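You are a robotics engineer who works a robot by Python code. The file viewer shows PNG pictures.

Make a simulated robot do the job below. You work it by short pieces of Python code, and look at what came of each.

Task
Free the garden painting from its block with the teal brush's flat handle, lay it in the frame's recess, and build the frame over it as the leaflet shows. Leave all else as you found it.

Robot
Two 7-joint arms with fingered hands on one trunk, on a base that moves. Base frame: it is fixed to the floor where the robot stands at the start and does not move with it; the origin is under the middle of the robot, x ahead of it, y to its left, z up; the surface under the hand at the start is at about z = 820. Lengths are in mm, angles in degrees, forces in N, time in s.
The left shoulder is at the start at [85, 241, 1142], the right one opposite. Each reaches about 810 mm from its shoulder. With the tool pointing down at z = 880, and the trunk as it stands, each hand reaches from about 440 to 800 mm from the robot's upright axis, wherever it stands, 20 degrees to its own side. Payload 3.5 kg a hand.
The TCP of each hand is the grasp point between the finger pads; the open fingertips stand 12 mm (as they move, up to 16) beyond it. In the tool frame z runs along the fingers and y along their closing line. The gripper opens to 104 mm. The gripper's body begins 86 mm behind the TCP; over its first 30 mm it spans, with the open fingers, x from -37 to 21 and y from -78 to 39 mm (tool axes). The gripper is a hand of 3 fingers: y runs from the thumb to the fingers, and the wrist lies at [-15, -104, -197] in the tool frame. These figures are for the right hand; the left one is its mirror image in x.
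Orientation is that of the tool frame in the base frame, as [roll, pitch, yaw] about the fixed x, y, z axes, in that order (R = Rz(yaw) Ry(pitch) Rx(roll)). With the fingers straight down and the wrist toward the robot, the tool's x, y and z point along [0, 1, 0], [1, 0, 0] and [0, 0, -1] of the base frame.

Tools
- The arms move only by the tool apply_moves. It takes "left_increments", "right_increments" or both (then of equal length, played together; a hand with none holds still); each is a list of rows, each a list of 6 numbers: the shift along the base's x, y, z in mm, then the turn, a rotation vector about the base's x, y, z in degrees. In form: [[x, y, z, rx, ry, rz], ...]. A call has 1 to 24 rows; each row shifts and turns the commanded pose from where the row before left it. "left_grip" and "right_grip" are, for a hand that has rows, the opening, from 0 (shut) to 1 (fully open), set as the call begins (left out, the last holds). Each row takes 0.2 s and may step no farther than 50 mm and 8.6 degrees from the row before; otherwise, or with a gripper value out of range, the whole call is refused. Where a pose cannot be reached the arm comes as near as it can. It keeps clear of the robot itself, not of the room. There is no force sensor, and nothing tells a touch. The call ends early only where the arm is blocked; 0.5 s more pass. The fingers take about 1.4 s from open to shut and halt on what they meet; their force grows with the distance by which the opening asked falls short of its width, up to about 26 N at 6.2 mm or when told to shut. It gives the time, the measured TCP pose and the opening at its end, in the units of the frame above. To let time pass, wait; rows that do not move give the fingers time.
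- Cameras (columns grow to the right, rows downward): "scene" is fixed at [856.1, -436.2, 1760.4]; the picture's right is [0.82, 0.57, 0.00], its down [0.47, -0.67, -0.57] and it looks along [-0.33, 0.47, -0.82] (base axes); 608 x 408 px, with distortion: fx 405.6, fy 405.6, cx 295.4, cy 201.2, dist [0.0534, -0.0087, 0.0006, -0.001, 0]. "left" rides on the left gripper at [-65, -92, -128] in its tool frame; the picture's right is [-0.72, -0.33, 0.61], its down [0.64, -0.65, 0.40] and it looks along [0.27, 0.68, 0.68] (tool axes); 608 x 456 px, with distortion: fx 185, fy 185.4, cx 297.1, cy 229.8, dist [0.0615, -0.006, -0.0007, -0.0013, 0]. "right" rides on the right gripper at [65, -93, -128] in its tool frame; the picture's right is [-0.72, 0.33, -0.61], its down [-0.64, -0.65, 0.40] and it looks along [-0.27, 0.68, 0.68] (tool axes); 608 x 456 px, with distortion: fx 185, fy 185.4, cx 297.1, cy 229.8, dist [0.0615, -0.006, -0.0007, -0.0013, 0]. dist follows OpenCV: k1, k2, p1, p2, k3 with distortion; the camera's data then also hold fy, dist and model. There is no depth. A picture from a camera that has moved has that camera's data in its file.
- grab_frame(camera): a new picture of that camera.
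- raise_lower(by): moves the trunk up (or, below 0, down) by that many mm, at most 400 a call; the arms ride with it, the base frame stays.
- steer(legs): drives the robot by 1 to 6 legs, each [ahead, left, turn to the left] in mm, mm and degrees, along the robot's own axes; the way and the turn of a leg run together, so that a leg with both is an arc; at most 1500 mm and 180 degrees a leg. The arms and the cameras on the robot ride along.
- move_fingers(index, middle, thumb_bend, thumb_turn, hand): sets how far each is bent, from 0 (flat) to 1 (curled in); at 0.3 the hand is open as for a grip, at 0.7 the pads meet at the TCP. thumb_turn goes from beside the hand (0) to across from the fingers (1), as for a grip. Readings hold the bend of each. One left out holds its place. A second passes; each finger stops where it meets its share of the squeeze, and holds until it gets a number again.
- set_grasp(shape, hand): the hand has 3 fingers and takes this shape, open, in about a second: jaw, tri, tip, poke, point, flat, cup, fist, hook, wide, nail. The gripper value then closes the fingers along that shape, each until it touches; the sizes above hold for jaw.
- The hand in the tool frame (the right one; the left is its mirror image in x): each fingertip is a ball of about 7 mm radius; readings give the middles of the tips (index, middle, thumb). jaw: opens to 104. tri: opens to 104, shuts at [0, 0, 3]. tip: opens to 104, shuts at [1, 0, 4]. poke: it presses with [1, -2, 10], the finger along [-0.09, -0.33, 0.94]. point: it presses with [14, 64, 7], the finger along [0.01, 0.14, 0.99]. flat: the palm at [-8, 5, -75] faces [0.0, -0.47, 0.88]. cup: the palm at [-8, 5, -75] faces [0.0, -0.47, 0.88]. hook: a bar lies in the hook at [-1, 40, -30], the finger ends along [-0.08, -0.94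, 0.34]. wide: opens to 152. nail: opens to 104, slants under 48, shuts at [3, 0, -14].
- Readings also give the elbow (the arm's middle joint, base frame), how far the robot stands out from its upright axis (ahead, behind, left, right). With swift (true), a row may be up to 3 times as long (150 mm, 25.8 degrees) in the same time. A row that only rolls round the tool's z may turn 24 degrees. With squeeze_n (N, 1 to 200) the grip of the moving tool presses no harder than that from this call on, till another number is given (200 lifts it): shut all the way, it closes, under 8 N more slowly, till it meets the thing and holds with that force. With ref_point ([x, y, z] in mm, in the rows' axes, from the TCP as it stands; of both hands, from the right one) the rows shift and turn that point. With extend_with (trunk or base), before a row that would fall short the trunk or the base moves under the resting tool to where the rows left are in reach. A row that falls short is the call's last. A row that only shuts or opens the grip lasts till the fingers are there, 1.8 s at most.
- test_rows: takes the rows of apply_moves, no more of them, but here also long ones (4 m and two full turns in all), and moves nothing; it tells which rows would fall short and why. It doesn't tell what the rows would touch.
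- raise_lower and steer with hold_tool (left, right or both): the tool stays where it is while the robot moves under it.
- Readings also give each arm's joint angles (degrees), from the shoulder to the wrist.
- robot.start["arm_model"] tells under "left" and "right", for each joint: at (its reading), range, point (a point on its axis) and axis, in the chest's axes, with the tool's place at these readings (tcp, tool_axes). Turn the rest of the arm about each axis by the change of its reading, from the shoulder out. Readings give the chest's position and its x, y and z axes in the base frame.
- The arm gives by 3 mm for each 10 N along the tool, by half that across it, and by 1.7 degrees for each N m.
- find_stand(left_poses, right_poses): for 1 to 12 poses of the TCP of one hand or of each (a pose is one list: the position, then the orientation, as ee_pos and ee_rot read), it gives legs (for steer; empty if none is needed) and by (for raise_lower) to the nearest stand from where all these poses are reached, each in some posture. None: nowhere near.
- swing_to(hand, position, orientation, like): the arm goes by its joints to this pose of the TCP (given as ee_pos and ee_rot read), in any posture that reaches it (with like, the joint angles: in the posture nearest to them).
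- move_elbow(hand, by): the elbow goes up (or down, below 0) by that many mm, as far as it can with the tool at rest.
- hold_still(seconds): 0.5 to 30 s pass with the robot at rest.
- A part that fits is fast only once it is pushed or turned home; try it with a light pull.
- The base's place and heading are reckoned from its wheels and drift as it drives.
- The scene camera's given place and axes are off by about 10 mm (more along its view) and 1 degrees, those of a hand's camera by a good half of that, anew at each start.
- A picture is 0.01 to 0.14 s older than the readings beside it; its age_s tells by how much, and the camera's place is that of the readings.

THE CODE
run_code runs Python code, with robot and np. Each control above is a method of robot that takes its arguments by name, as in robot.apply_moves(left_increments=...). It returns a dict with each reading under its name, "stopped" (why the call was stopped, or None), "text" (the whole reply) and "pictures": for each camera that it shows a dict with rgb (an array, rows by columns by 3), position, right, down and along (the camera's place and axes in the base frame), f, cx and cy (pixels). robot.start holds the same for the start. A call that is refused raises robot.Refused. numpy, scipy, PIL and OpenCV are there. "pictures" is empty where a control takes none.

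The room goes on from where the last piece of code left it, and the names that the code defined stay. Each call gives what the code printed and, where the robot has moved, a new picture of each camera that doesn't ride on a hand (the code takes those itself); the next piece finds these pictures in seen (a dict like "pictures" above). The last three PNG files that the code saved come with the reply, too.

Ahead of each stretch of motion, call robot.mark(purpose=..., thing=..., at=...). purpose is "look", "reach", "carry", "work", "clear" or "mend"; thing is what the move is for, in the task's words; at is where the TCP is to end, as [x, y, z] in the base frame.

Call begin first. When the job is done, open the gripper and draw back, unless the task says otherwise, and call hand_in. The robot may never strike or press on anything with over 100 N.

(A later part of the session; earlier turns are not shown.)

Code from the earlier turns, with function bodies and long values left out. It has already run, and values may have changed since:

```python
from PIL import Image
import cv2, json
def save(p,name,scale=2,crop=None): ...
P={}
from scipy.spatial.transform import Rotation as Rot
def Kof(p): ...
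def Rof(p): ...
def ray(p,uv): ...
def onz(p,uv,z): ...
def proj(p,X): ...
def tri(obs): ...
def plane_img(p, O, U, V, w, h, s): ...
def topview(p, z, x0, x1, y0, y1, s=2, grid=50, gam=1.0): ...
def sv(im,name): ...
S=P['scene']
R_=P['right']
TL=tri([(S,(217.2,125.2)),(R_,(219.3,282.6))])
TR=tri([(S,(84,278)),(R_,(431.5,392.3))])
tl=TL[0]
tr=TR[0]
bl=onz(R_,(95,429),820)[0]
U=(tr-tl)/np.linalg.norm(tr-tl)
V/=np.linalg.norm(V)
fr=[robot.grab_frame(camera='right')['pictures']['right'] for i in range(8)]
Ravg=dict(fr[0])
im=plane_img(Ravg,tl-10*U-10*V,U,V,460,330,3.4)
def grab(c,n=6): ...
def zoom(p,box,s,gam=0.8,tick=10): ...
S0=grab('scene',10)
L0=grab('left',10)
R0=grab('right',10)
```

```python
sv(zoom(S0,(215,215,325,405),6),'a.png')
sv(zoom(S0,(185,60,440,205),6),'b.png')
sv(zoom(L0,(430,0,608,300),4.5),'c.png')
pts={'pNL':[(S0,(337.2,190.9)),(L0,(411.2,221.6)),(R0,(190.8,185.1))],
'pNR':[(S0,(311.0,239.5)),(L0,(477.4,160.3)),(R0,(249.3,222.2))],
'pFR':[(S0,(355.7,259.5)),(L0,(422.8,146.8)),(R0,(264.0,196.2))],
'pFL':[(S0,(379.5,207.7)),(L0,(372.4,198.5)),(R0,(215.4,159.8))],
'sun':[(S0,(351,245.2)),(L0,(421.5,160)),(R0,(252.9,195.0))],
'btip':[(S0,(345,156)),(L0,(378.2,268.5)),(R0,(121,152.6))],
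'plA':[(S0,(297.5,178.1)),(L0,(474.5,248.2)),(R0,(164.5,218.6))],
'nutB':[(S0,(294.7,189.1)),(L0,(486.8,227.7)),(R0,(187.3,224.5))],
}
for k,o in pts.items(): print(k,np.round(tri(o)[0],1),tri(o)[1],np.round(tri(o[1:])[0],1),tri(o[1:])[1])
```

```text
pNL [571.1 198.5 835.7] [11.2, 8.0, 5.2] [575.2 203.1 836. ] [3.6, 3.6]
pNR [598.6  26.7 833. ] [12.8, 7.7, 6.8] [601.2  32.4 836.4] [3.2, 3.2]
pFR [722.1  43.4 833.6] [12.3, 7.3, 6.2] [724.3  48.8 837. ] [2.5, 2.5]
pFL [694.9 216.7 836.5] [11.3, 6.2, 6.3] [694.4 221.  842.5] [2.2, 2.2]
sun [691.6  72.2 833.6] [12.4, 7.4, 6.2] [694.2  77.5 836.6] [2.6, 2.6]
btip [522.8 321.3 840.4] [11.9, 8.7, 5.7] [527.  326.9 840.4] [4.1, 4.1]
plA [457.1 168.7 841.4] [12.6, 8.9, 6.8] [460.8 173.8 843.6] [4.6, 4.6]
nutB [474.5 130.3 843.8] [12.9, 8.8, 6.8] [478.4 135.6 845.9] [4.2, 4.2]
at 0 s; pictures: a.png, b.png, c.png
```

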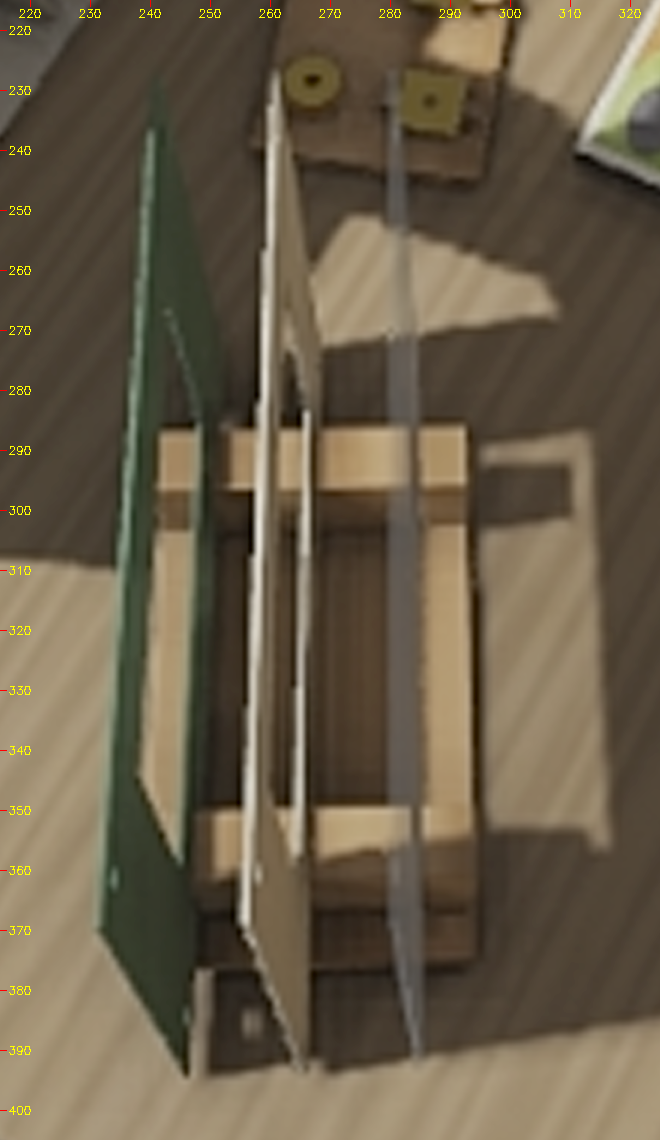

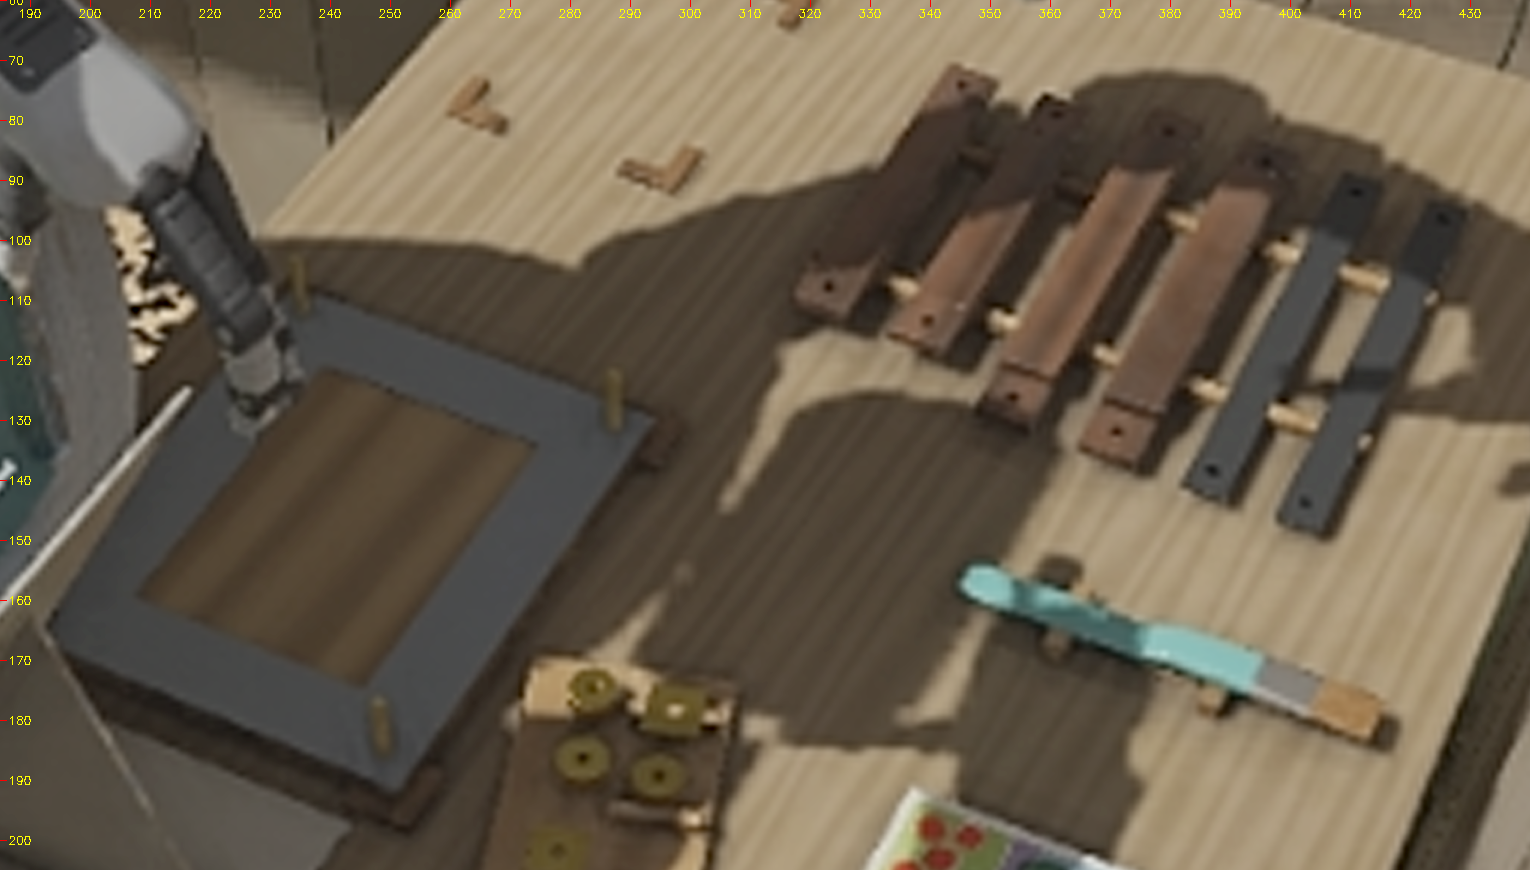

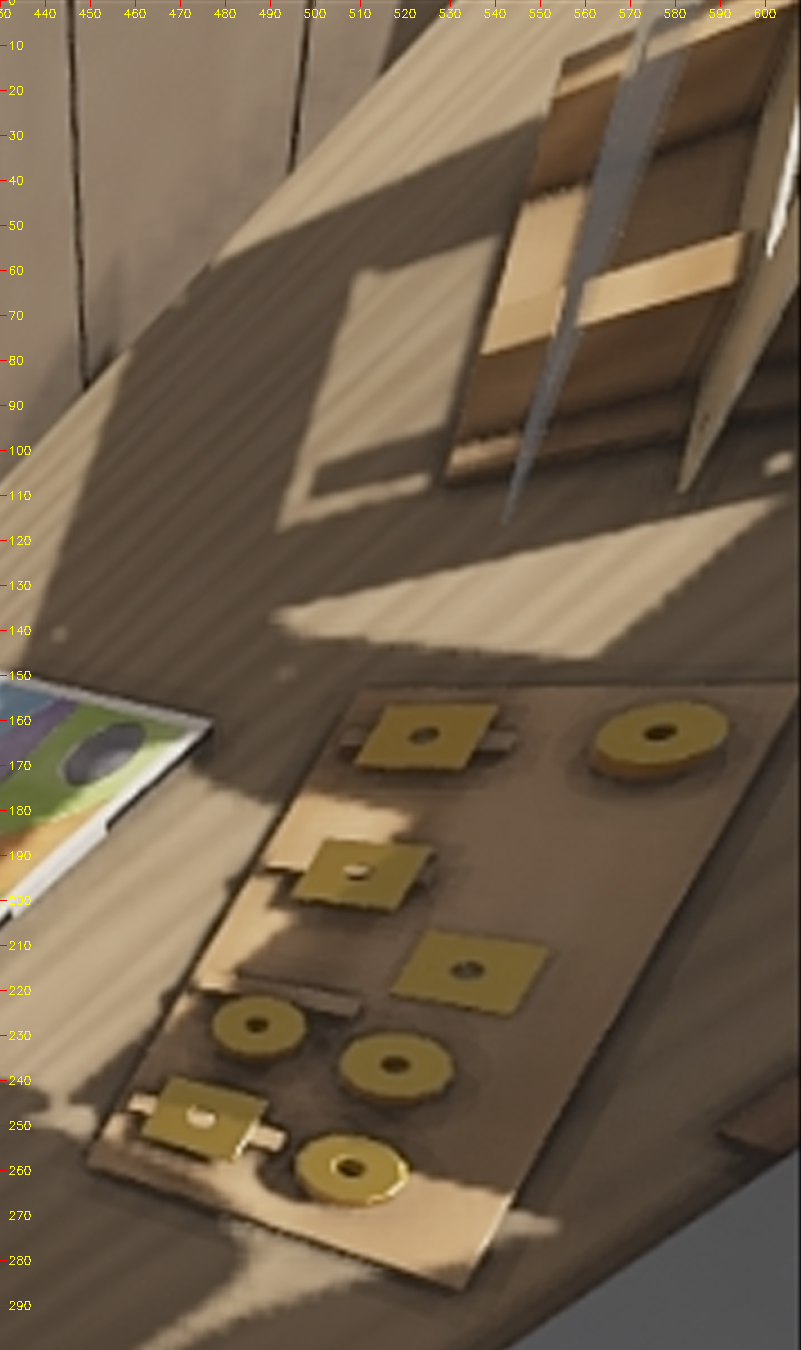

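```python
from scipy.optimize import least_squares
AM=robot.start['arm_model']
def rv(ax,ang):
    ax=np.asarray(ax,float);ax=ax/np.linalg.norm(ax);a=np.radians(ang)
    K=np.array([[0,-ax[2],ax[1]],[ax[2],0,-ax[0]],[-ax[1],ax[0],0]])
    return np.eye(3)+np.sin(a)*K+(1-np.cos(a))*K@K
def Rz(a): return rv([0,0,1],a)
def Ry(a): return rv([0,1,0],a)
def Rx(a): return rv([1,0,0],a)
def eul(r): return Rot.from_euler('xyz',r,degrees=True).as_matrix()
def toeul(R): return Rot.from_matrix(R).as_euler('xyz',degrees=True)
def ortho(R):
    u,s,v=np.linalg.svd(R);return u@v
def fk(h,q,full=False):
    m=AM[h];R=np.eye(3);t=np.zeros(3);pts=[];axs=[]
    for i in range(7):
        p=np.array(m['point'][i]);a=np.array(m['axis'][i])
        pts.append(R@p+t);axs.append(R@a/np.linalg.norm(a))
        Ri=rv(a,q[i]-m['at'][i]);t=R@(p-Ri@p)+t;R=R@Ri
    T=R@np.array(m['tcp'])+t;A=R@ortho(np.array(m['tool_axes']).T)
    return (T,A,np.array(pts),np.array(axs)) if full else (T,A)
def ik(h,pos,R,q0,chest,it=60,margin=3):
    cp,cA=chest
    p=cA.T@(np.array(pos,float)-cp);Rc=cA.T@R
    lo=np.array(AM[h]['range'])[:,0]+margin;hi=np.array(AM[h]['range'])[:,1]-margin
    q=np.clip(np.array(q0,float),lo,hi)
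    for k in range(it):
        T,A,pts,axs=fk(h,q,True)
        e=np.r_[(p-T)/200,Rot.from_matrix(Rc@A.T).as_rotvec()]
        if np.linalg.norm(e)<1e-3: break
        J=np.vstack([np.cross(axs,T-pts).T/200,axs.T])
        free=np.ones(7,bool)
        for _ in range(3):
            Jf=J*free
            dq=Jf.T@np.linalg.solve(Jf@Jf.T+0.003*np.eye(6),e)
            blk=((q<=lo+1e-6)&(dq<0))|((q>=hi-1e-6)&(dq>0))
            if not blk.any(): break
            free&=~blk
        n=np.abs(dq).max()
        if n>0.4: dq*=0.4/n
        q=np.clip(q+np.degrees(dq),lo,hi)
    return q,np.linalg.norm(e)
def chest_of(r): return np.array(r['chest position']),ortho(np.array(r['chest axes']).T)
def down(yaw): # fingers down, tool y (thumb->fingers) pointing at heading yaw
    return Rz(yaw)@np.array([[0,1,0],[1,0,0],[0,0,-1.]]).T
ch0=chest_of(robot.start)
for h in ['left','right']:
    T,A=fk(h,robot.start[h+'_joint angles']);print(ch0[0]+ch0[1]@T,toeul(ch0[1]@A))
rng=np.random.default_rng(0)
def feas(h,pos,R,chest,n=12):
    rg=np.array(AM[h]['range']);best=None
    for i in range(n):
        q0=AM[h]['at'] if i==0 else rng.uniform(rg[:,0],rg[:,1])
        q,e=ik(h,pos,R,q0,chest,40)
        if e<2e-3:
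            m=np.minimum(q-rg[:,0],rg[:,1]-q).min()
            if best is None or m>best[1]: best=(q,m)
    return best
import time;t0=time.time()
for h,pos in [('left',[660,345,835]),('left',[520,120,835]),('right',[660,345,835]),('right',[520,120,835])]:
  for dz in [0,150,300]:
    ch=(ch0[0]+[0,0,dz],ch0[1])
    print(h,pos,dz,[y for y in range(-180,180,30) if feas(h,pos,down(y+8),ch,6)])
print(time.time()-t0)
print(robot.find_stand(left_poses=[[260,180,850,180,0,90]]))
```

```text
[ 444.96135347  352.8218861  1157.6860129 ] [1.79991379e+02 2.87533622e-02 9.01324852e+01]
[ 346.49210096   -1.58185366 1158.41791198] [ 1.79992014e+02 -3.46949714e-02  9.00417544e+01]
left [660, 345, 835] 0 [-60, -30, 0, 30, 60]
left [660, 345, 835] 150 [-30, 0, 30, 60]
left [660, 345, 835] 300 []
left [520, 120, 835] 0 [-180, -150, -120, -90, -60, -30, 0, 30, 60, 90, 120, 150]
left [520, 120, 835] 150 [-120, -90, -60, -30, 0, 30, 60, 90]
left [520, 120, 835] 300 [-60, -30, 0, 30]
right [660, 345, 835] 0 []
right [660, 345, 835] 150 []
right [660, 345, 835] 300 []
right [520, 120, 835] 0 [-30, 0, 30, 60, 90]
right [520, 120, 835] 150 [0, 30, 60]
right [520, 120, 835] 300 []
15.346832513809204
{'stopped': None, 'text': 'legs: []\nby: 200.0', 'legs': [], 'by': 200.0, 'pictures': {}}
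at 0 s; pictures: scene
```

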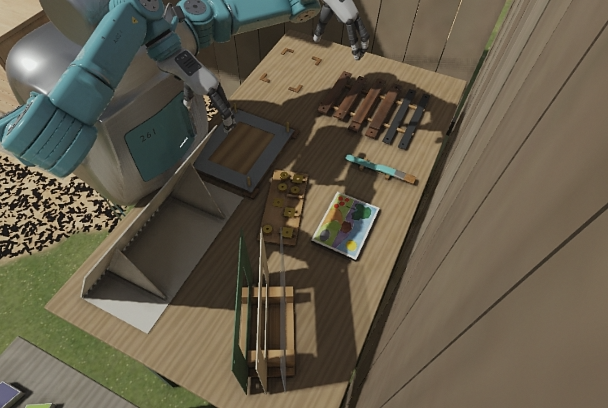

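```python
im=zoom(S0,(0,0,260,240),5.5,0.7)
def drawpts(im,p,X,box,s,col=(255,0,255),line=True,lab=None):
    uv=(proj(p,X)-np.array(box[:2]))*s
    for i,u in enumerate(uv):
        cv2.circle(im,tuple(np.round(u).astype(int).tolist()),3,col,1)
        if line and i: cv2.line(im,tuple(np.round(uv[i-1]).astype(int).tolist()),tuple(np.round(u).astype(int).tolist()),col,1)
        if lab: cv2.putText(im,str(lab[i]),tuple((np.round(u).astype(int)+4).tolist()),0,0.4,col,1)
for h in ['left','right']:
    T,A,pp,ax=fk(h,AM[h]['at'],True)
    drawpts(im,S0,np.vstack([[0,0,0],pp,T])@ch0[1].T+ch0[0],(0,0),5.5)
zs=list(range(0,1400,200))
drawpts(im,S0,[[0,0,z] for z in zs],(0,0),5.5,(0,255,0),True,zs)
xs=list(range(-1400,1,200))
drawpts(im,S0,[[x,0,0] for x in xs],(0,0),5.5,(255,0,0),True,xs)
sv(im,'a.png')
sv(zoom(R0,(0,260,260,456),5,0.5),'b.png')
sv(zoom(L0,(0,200,400,456),3.5,0.7),'c.png')
for yaw in [-90,90]:
    print(yaw,robot.find_stand(left_poses=[[640,342,840,*toeul(down(yaw+8))]])['text'])
```

```text
-90 legs: [[0.0, 75.0, 0.0], [0.0, 0.0, -30.0]]
by: 0.0
90 legs: [[0.0, 0.0, -30.0]]
by: 0.0
at 0 s; pictures: scene, a.png, b.png, c.png
```

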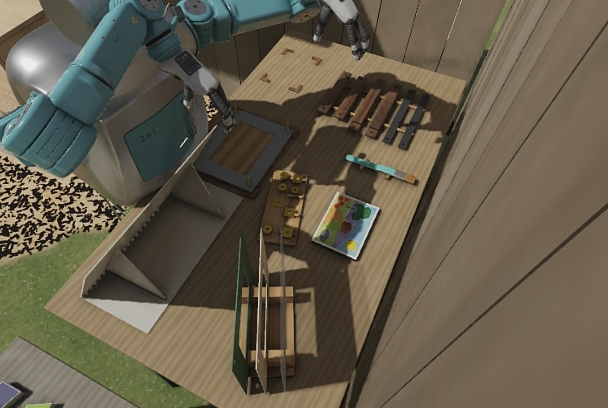

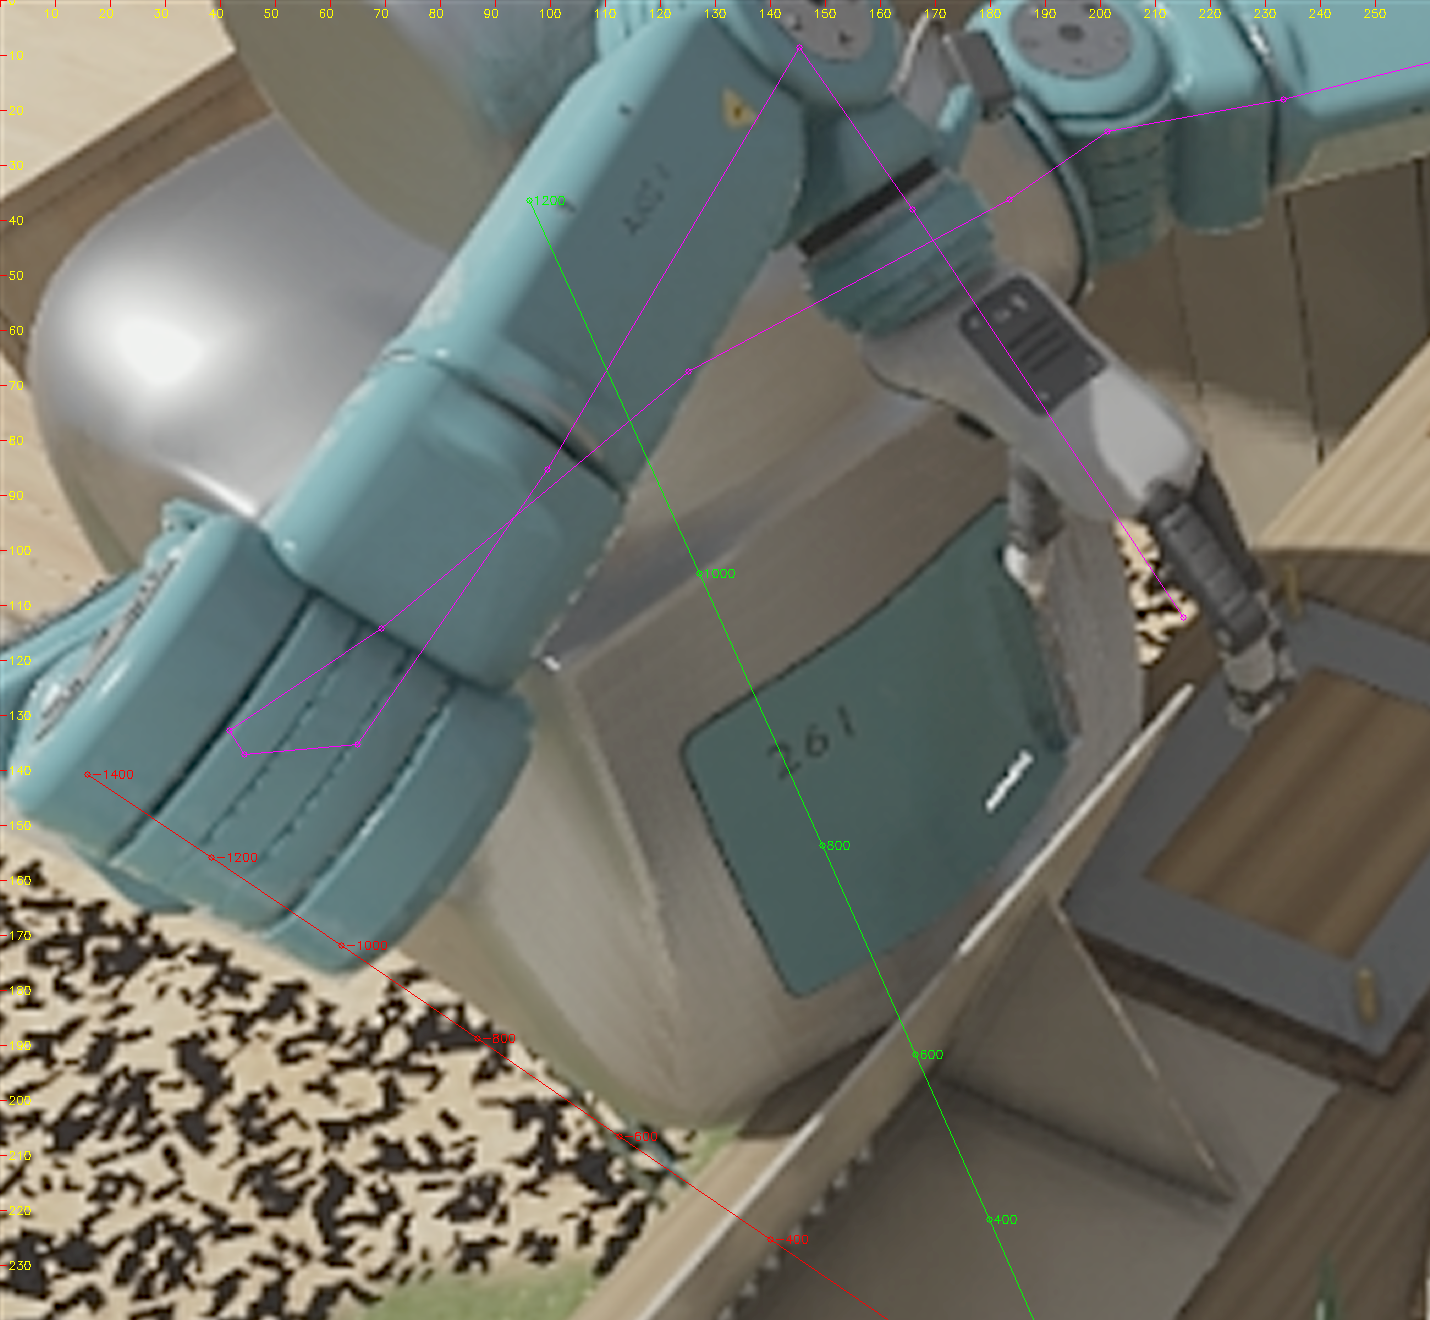

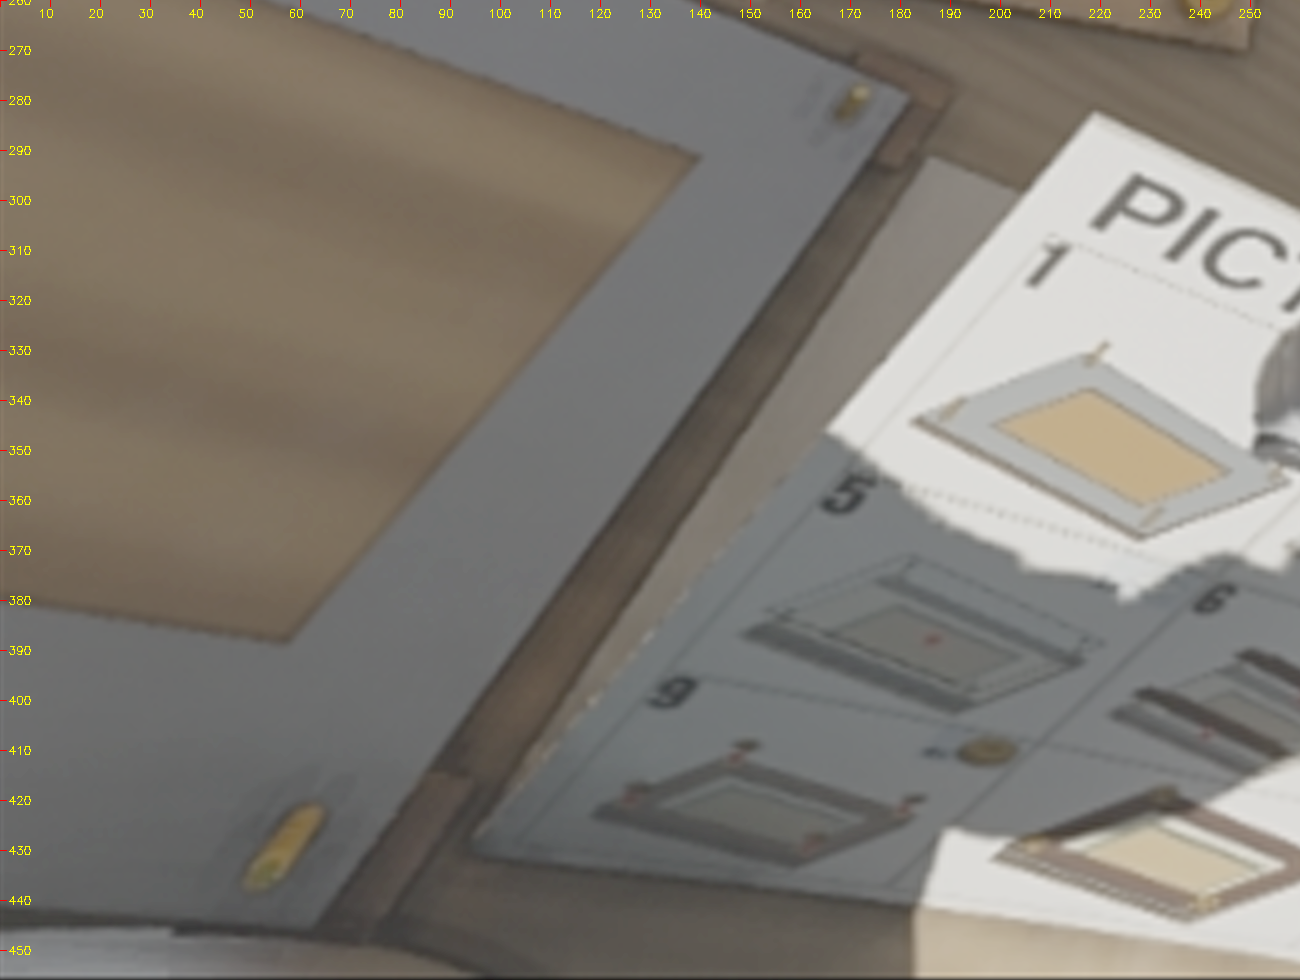

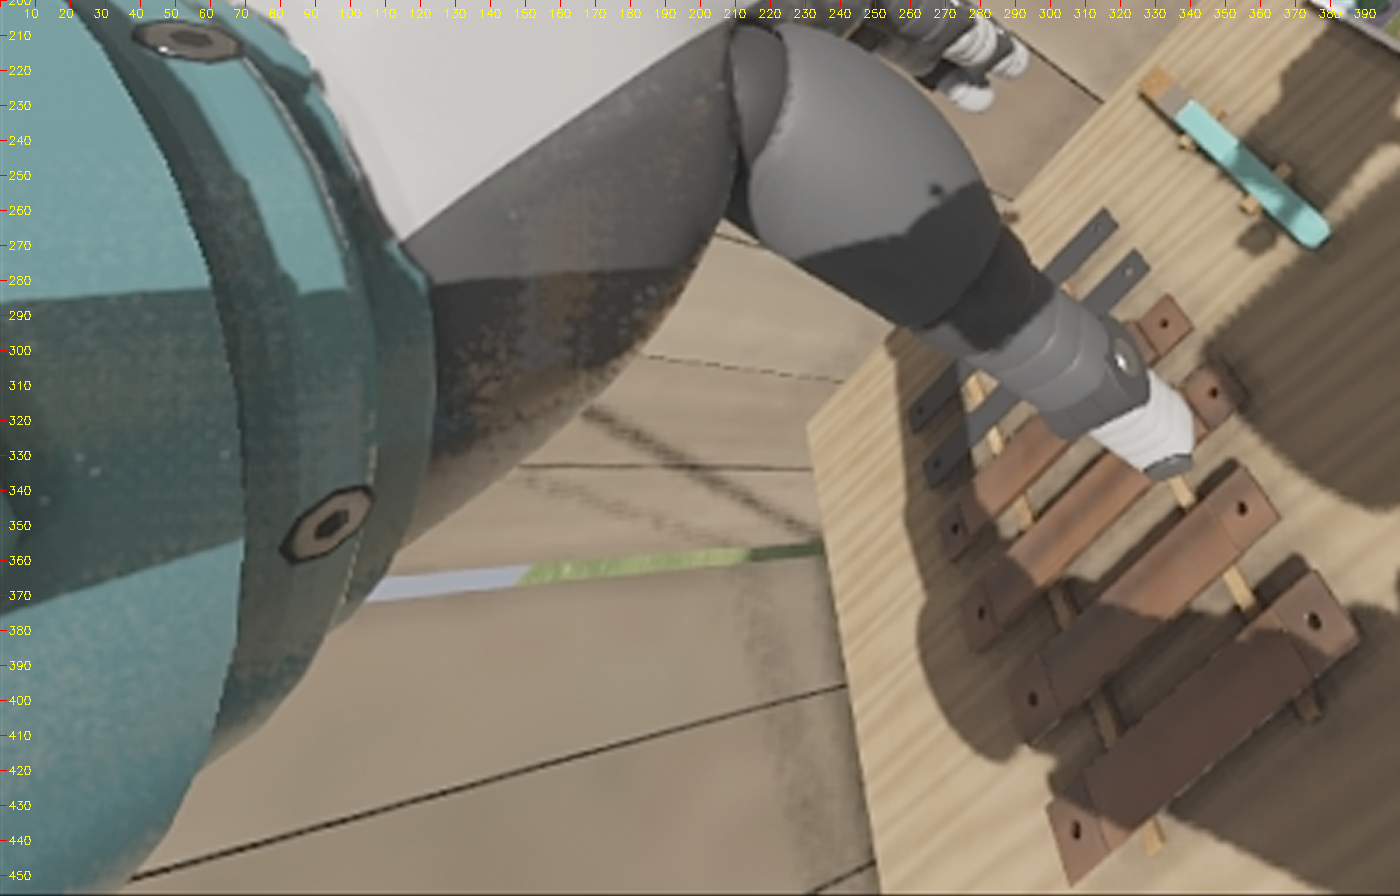

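```python
TH=8.0
def ab(a,b,z=0): return Rz(TH)@np.array([a,b,z],float)
def toab(X): return np.array(X,float)@Rz(TH)
def brushpose(tip,psi,tilt,Lt=115):
    # blade heading psi (table), left hand, blade along -x tool; wrist leans toward the tip by tilt
    R=down(TH+psi+90)
    R=R@Ry(-tilt)
    d=Rz(TH+psi)@np.array([1.,0,0])
    return ab(*tip)-Lt*d,R
p_,R1=brushpose((567,250,840),180,20);print(p_,R1@np.array([15,-104,-197.]))
path=[((567,250,840),180),((590,35,835),-55),((615,-60,835),-62),((620,100,835),-62),((715,95,835),-100),((705,90,835),-125),((705,-50,835),-130),((670,-45,835),-160),((640,-40,835),-200),((595,-40,835),-210)]
for tilt in [0,12,24]:
  for st in [(0,0,0),(0,0,-15),(0,0,-30),(0,-60,-20),(0,60,-30),(40,0,-20),(0,0,-45)]:
    sh=Rz(st[2])@np.array([85,241,1142.])+[st[0],st[1],0]
    o=[]
    for tip,psi in path:
        p_,R1=brushpose(tip,psi,tilt);w=p_+R1@np.array([15,-104,-197.]);o.append(int(np.linalg.norm(w-sh)))
    print(tilt,st,o)
d=ray(S0,(130,205))[0];o=S0['position']
for y in [-120,-150,-180]: print(o+d*(y-o[1])/d[1])
print(onz(R0,[(10,446),(60,447),(100,456)],950),onz(R0,[(10,446),(60,447),(100,456)],1050))
T,A,pp,ax=fk('left',[87,62,-24,2,78,0,38],True);print(np.linalg.norm(pp[5]-pp[1]))
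T,A,pp,ax=fk('left',[87,62,-24,15,78,0,38],True);print(np.linalg.norm(pp[5]-pp[1]))
T,A,pp,ax=fk('left',[87,62,-24,30,78,0,38],True);print(np.linalg.norm(pp[5]-pp[1]))
```

```text
[640.56954764 342.48307204 840.        ] [ 66.20646193 114.32677896 179.98914414]
0 (0, 0, 0) [602, 361, 423, 371, 529, 587, 611, 661, 721, 694]
0 (0, 0, -15) [559, 299, 359, 315, 478, 537, 552, 601, 658, 631]
0 (0, 0, -30) [538, 247, 300, 276, 446, 505, 506, 553, 605, 575]
0 (0, -60, -20) [579, 275, 321, 312, 485, 545, 540, 587, 635, 603]
0 (0, 60, -30) [509, 260, 324, 268, 428, 486, 503, 553, 612, 586]
0 (40, 0, -20) [515, 245, 305, 263, 428, 487, 496, 544, 600, 572]
0 (0, 0, -45) [541, 216, 254, 264, 438, 497, 479, 525, 568, 535]
12 (0, 0, 0) [642, 331, 392, 351, 540, 614, 633, 696, 762, 735]
12 (0, 0, -15) [599, 272, 329, 299, 493, 566, 576, 638, 699, 671]
12 (0, 0, -30) [576, 225, 273, 268, 465, 537, 532, 591, 646, 615]
12 (0, -60, -20) [617, 255, 296, 305, 505, 577, 568, 626, 676, 643]
12 (0, 60, -30) [549, 232, 293, 253, 442, 516, 526, 589, 653, 627]
12 (40, 0, -20) [554, 220, 275, 251, 445, 518, 520, 581, 641, 613]
12 (0, 0, -45) [577, 204, 234, 266, 462, 532, 510, 564, 608, 574]
24 (0, 0, 0) [682, 309, 367, 339, 555, 642, 657, 732, 802, 775]
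24 (0, 0, -15) [638, 254, 307, 293, 511, 597, 602, 674, 740, 711]
24 (0, 0, -30) [614, 215, 256, 271, 488, 571, 561, 629, 686, 655]
24 (0, -60, -20) [655, 246, 281, 308, 528, 611, 598, 664, 716, 682]
24 (0, 60, -30) [588, 215, 270, 248, 461, 546, 552, 625, 694, 667]
24 (40, 0, -20) [592, 207, 255, 251, 466, 550, 548, 618, 682, 653]
24 (0, 0, -45) [613, 206, 225, 278, 490, 568, 542, 603, 648, 613]
[ -36.1767303  -120.          630.80606033]
[  48.47950597 -150.          737.97816087]
[ 133.13574224 -180.          845.15026141]
[[177.51058818  74.20477342 950.        ]
 [183.30875058  42.80023398 950.        ]
 [184.60117839   8.80988496 950.        ]] [[ 200.14558872   71.44043194 1050.        ]
 [ 204.22118356   49.36582104 1050.        ]
 [ 205.12964589   25.47361492 1050.        ]]
580.8902905269815
582.528256105774
575.1304440838909
at 0 s; pictures: none, as the robot has not moved
```

```python
def brushpose(tip,psi,tilt,Lt=115):
    R=down(TH+psi+90)@Ry(tilt)
    d=Rz(TH+psi)@np.array([1.,0,0])
    return ab(*tip)-Lt*d,R
for tilt in [0,12,24,35]:
  for st in [(0,0,0),(0,0,-10),(0,0,-20),(0,0,-30),(-20,-60,-20)]:
    sh=Rz(st[2])@np.array([85,241,1142.])+[st[0],st[1],0]
    o=[]
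    for tip,psi in path:
        p_,R1=brushpose(tip,psi,tilt);w=p_+R1@np.array([15,-104,-197.]);o.append(int(np.linalg.norm(w-sh)))
    print(tilt,st,o)
def sym(u1,u2):
    d1=ray(S0,u1)[0];d2=ray(S0,u2)[0];o=S0['position']+np.array([12,-10,0.]);M=np.diag([1,-1,1.])
    A=np.c_[d1,-M@d2];t=np.linalg.lstsq(A,M@o-o,rcond=None)[0]
    return np.round(o+d1*t[0]),np.round(o+d2*t[1])
print(sym((124,135),(183,91)),sym((145,182),(194,137)),sym((125,203),(207,135)),sym((100,121),(172,70)))
```

```text
0 (0, 0, 0) [602, 361, 423, 371, 529, 587, 611, 661, 721, 694]
0 (0, 0, -10) [572, 319, 380, 332, 493, 552, 570, 620, 678, 651]
0 (0, 0, -20) [550, 281, 339, 299, 465, 524, 535, 583, 639, 611]
0 (0, 0, -30) [538, 247, 300, 276, 446, 505, 506, 553, 605, 575]
0 (-20, -60, -20) [596, 293, 339, 329, 503, 563, 559, 606, 655, 623]
12 (0, 0, 0) [562, 396, 459, 397, 522, 564, 592, 626, 680, 654]
12 (0, 0, -10) [533, 354, 416, 357, 485, 527, 551, 585, 638, 611]
12 (0, 0, -20) [512, 313, 373, 321, 454, 497, 514, 548, 599, 572]
12 (0, 0, -30) [502, 278, 333, 293, 431, 476, 482, 517, 565, 536]
12 (-20, -60, -20) [559, 321, 370, 345, 488, 533, 534, 569, 615, 585]
24 (0, 0, 0) [526, 434, 496, 427, 521, 544, 578, 596, 642, 617]
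24 (0, 0, -10) [498, 391, 453, 386, 482, 507, 536, 554, 600, 575]
24 (0, 0, -20) [478, 350, 411, 348, 449, 475, 498, 517, 562, 535]
24 (0, 0, -30) [469, 313, 370, 317, 423, 451, 465, 485, 528, 501]
24 (-20, -60, -20) [526, 353, 404, 366, 478, 507, 514, 535, 578, 550]
35 (0, 0, 0) [498, 468, 531, 456, 525, 532, 570, 573, 612, 588]
35 (0, 0, -10) [470, 426, 488, 414, 485, 493, 528, 531, 571, 546]
35 (0, 0, -20) [452, 385, 446, 376, 450, 460, 488, 493, 532, 507]
35 (0, 0, -30) [445, 347, 405, 343, 422, 435, 454, 460, 500, 474]
35 (-20, -60, -20) [501, 385, 436, 390, 475, 489, 501, 510, 550, 522]
(array([ 112., -102., 1020.]), array([ 114.,  102., 1018.])) (array([ 103., -105.,  825.]), array([ 99., 105., 828.])) (array([  70., -173.,  772.]), array([ 77., 173., 767.])) (array([  68., -120., 1056.]), array([  69.,  120., 1054.]))
at 0 s; pictures: none, as the robot has not moved
```

```python
ST={'r':robot.start}
LOG=[]
def pose(h): r=ST['r'];return np.array(r[h+'_ee_pos'],float),eul(r[h+'_ee_rot'])
def angd(A,B): return np.degrees(np.linalg.norm(Rot.from_matrix(A@B.T).as_rotvec()))
def mkpath(p0,R0,wps,v=35,w=6.5,rnd=0.0,ease=True,n=None):
    # dense polyline in pose space, optional corner rounding, eased timing; returns the poses of the rows
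    Ps=[np.array(p0,float)];Rs=[R0];ss=[0.]
    for p,R in wps:
        p=np.array(p,float);R=Rs[-1] if R is None else R
        pa,Ra=Ps[-1],Rs[-1];r=Rot.from_matrix(R@Ra.T).as_rotvec()
        Lc=max(np.linalg.norm(p-pa)/v,np.degrees(np.linalg.norm(r))/w,1e-4);m=max(2,int(np.ceil(Lc*20)));s0=ss[-1]
        for k in range(1,m+1):
            Ps.append(pa+(p-pa)*k/m);Rs.append(Rot.from_rotvec(r*k/m).as_matrix()@Ra);ss.append(s0+Lc*k/m)
    Ps=np.array(Ps);Rs=np.array(Rs);ss=np.array(ss);Lt=ss[-1]
    def at(s):
        s=np.clip(s,0,Lt);i=min(np.searchsorted(ss,s,side='right')-1,len(ss)-2);f=(s-ss[i])/(ss[i+1]-ss[i])
        return Ps[i]*(1-f)+Ps[i+1]*f,Rs[i]*(1-f)+Rs[i+1]*f
    if n is None: n=max(1,int(np.ceil(Lt+(1.5 if (ease and Lt>1.5) else 0))))
    sp=np.ones(n)
    if ease and n>=4: sp[0]=sp[-1]=0.45;sp[1]=sp[-2]=0.85
    cs=np.cumsum(sp)/sp.sum()*Lt;out=[]
    for s in cs:
        hw=min(rnd,s,Lt-s)
        if hw>1e-6:
            A=[at(s+t) for t in np.linspace(-hw,hw,9)];out.append((np.mean([a[0] for a in A],0),ortho(np.mean([a[1] for a in A],0))))
        else:
            a=at(s);out.append((a[0],ortho(a[1])))
    return out
def torows(p0,R0,poses):
    rows=[]
    for p,R in poses:
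        rows.append([float(x) for x in np.r_[p-p0,np.degrees(Rot.from_matrix(R@R0.T).as_rotvec())]]);p0,R0=p,R
    return rows
def rep(r,hs=('left','right')):
    ST['r']=r
    print('t',r['time'],'stopped',r['stopped'],'base',r['robot x, y, heading'],'chest',r['chest position'])
    for h in hs: print(' ',h,r[h+'_ee_pos'],r[h+'_ee_rot'],'w',r[h+'_grip_width'],'q',r[h+'_joint angles'],'elb',r[h+'_elbow'])
def test(h,wps,**k):
    p0,R0=pose(h);rows=torows(p0,R0,mkpath(p0,R0,wps,**k))
    if len(rows)>24:
        k['n']=24;rows=torows(p0,R0,mkpath(p0,R0,wps,**k))
    t=robot.test_rows(**{h+'_increments':rows});print(len(rows),t['text']);return t
def go(h,wps,grip=None,sq=None,frm=None,extra={},**k):
    p0,R0=pose(h) if frm is None else frm
    rows=torows(p0,R0,mkpath(p0,R0,wps,**k))
    nch=int(np.ceil(len(rows)/24));per=int(np.ceil(len(rows)/nch))
    for i in range(0,len(rows),per):
        a={h+'_increments':rows[i:i+per]};a.update(extra)
        if grip is not None: a[h+'_grip']=float(grip)
        if sq is not None: a['squeeze_n']=sq
        r=robot.apply_moves(**a);ST['r']=r
        if r['stopped']: print(r['text']);break
    rep(r,(h,))
    p,R=pose(h);pt=np.array(wps[-1][0],float);Rt=[w_[1] for w_ in wps if w_[1] is not None];Rt=Rt[-1] if Rt else R0
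    print('  err',np.round(p-pt,1),np.round(np.degrees(Rot.from_matrix(R@Rt.T).as_rotvec()),2))
    return r
PIC={'S0':S0,'L0':L0,'R0':R0}
for k,h in [('L0','left'),('R0','right')]: PIC[k]['tcp']=pose(h);PIC[k]['cam']=h;PIC[k]['tips']=robot.start[h+'_fingertips']
S0['cam']='scene'
def snap(c,name,n=5):
    p=grab(c,n);p['cam']=c
    if c!='scene': p['tcp']=pose(c);p['tips']=ST['r'][c+'_fingertips']
    p['base']=ST['r']['robot x, y, heading'];PIC[name]=p;return p
pg,Rg=brushpose((567,250,905),180,15)
t=test('left',[(pg,Rg)])
p0,R0_=pose('left');pp_=mkpath(p0,R0_,[(pg,Rg)],ease=False,n=10)
robot.mark(purpose='reach',thing='teal brush',at=[640,342,840])
r=go('left',[pp_[3]],grip=0.55)
print(r['pictures'].keys())
L1=snap('left','L1');save(L1,'a.png',2.2)
```

```text
15 every row is in reach
left fingertips at the last pose, as now bent (base frame): [[642.0, 283.0, 901.0], [659.0, 284.0, 904.0], [632.0, 400.0, 903.0]]
t 1.9 stopped None base [-1.9, -2.5, 0.1] chest [65.8, 0.2, 1142.9]
  left [523.9, 347.6, 1057.5] [177.3, -5.7, 57.6] w 56.5 q [72.2, 66.0, -31.6, 106.6, 82.1, -84.0, -1.8] elb [216.1, 511.3, 1095.5]
  err [ 0.3 -1.3  0.5] [-0.11  0.15  0.04]
dict_keys([])
at 2 s; pictures: scene, a.png
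```

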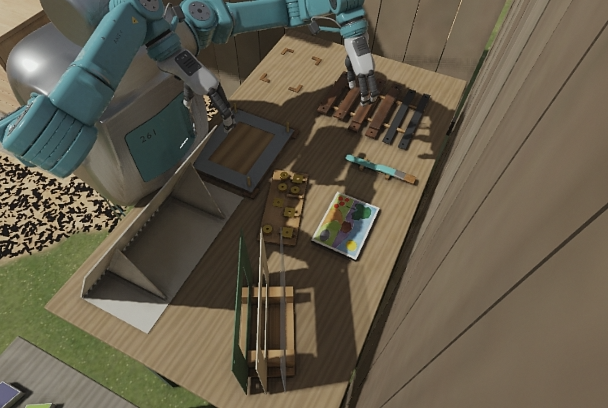

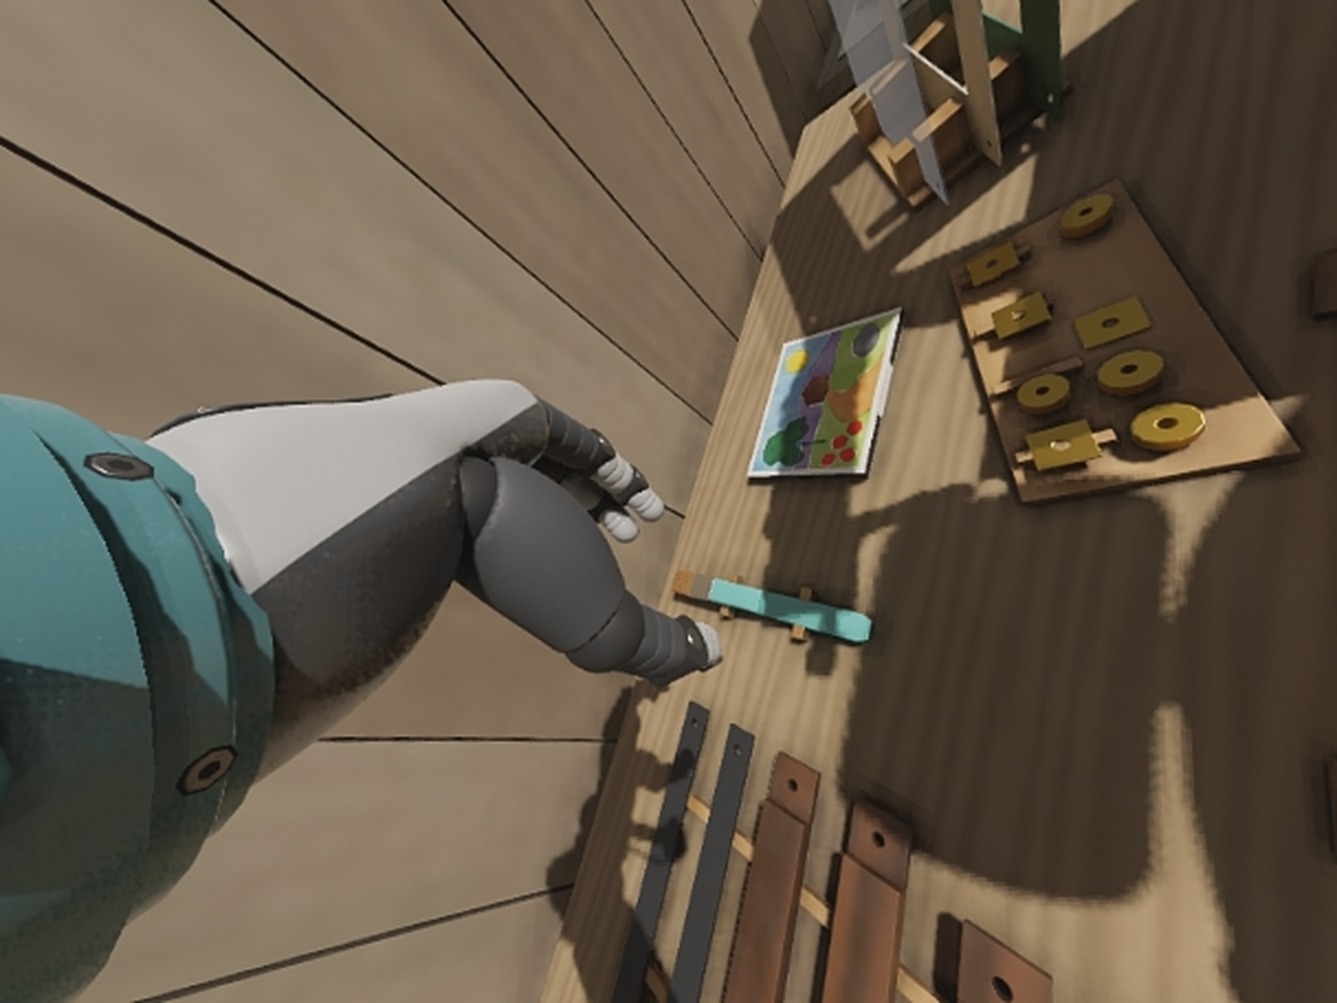

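```python
r=go('left',[pp_[6]],grip=0.55);L2=snap('left','L2');save(L2,'a.png',2.2)
r=go('left',[pp_[9]],grip=0.55);L3=snap('left','L3');save(L3,'b.png',2.2)
```

```text
t 3.5 stopped None base [-1.9, -2.5, 0.1] chest [65.7, 0.4, 1142.9]
  left [579.9, 345.5, 980.2] [177.4, -10.8, 32.8] w 56.5 q [67.5, 56.6, -34.4, 88.2, 86.9, -77.9, -40.8] elb [250.8, 484.7, 1064.1]
  err [-2.2 -0.2 -0.8] [-0.12 -0.15 -0.26]
t 5.2 stopped None base [-1.9, -2.5, 0.1] chest [65.6, 0.4, 1142.9]
  left [642.8, 342.5, 904.5] [-179.7, -15.1, 8.1] w 56.5 q [75.1, 39.5, -39.4, 52.8, 87.8, -83.1, -84.7] elb [316.9, 418.2, 1054.4]
  err [ 2.2  0.  -0.5] [ 0.3  -0.06  0.18]
at 5 s; pictures: scene, a.png, b.png
```

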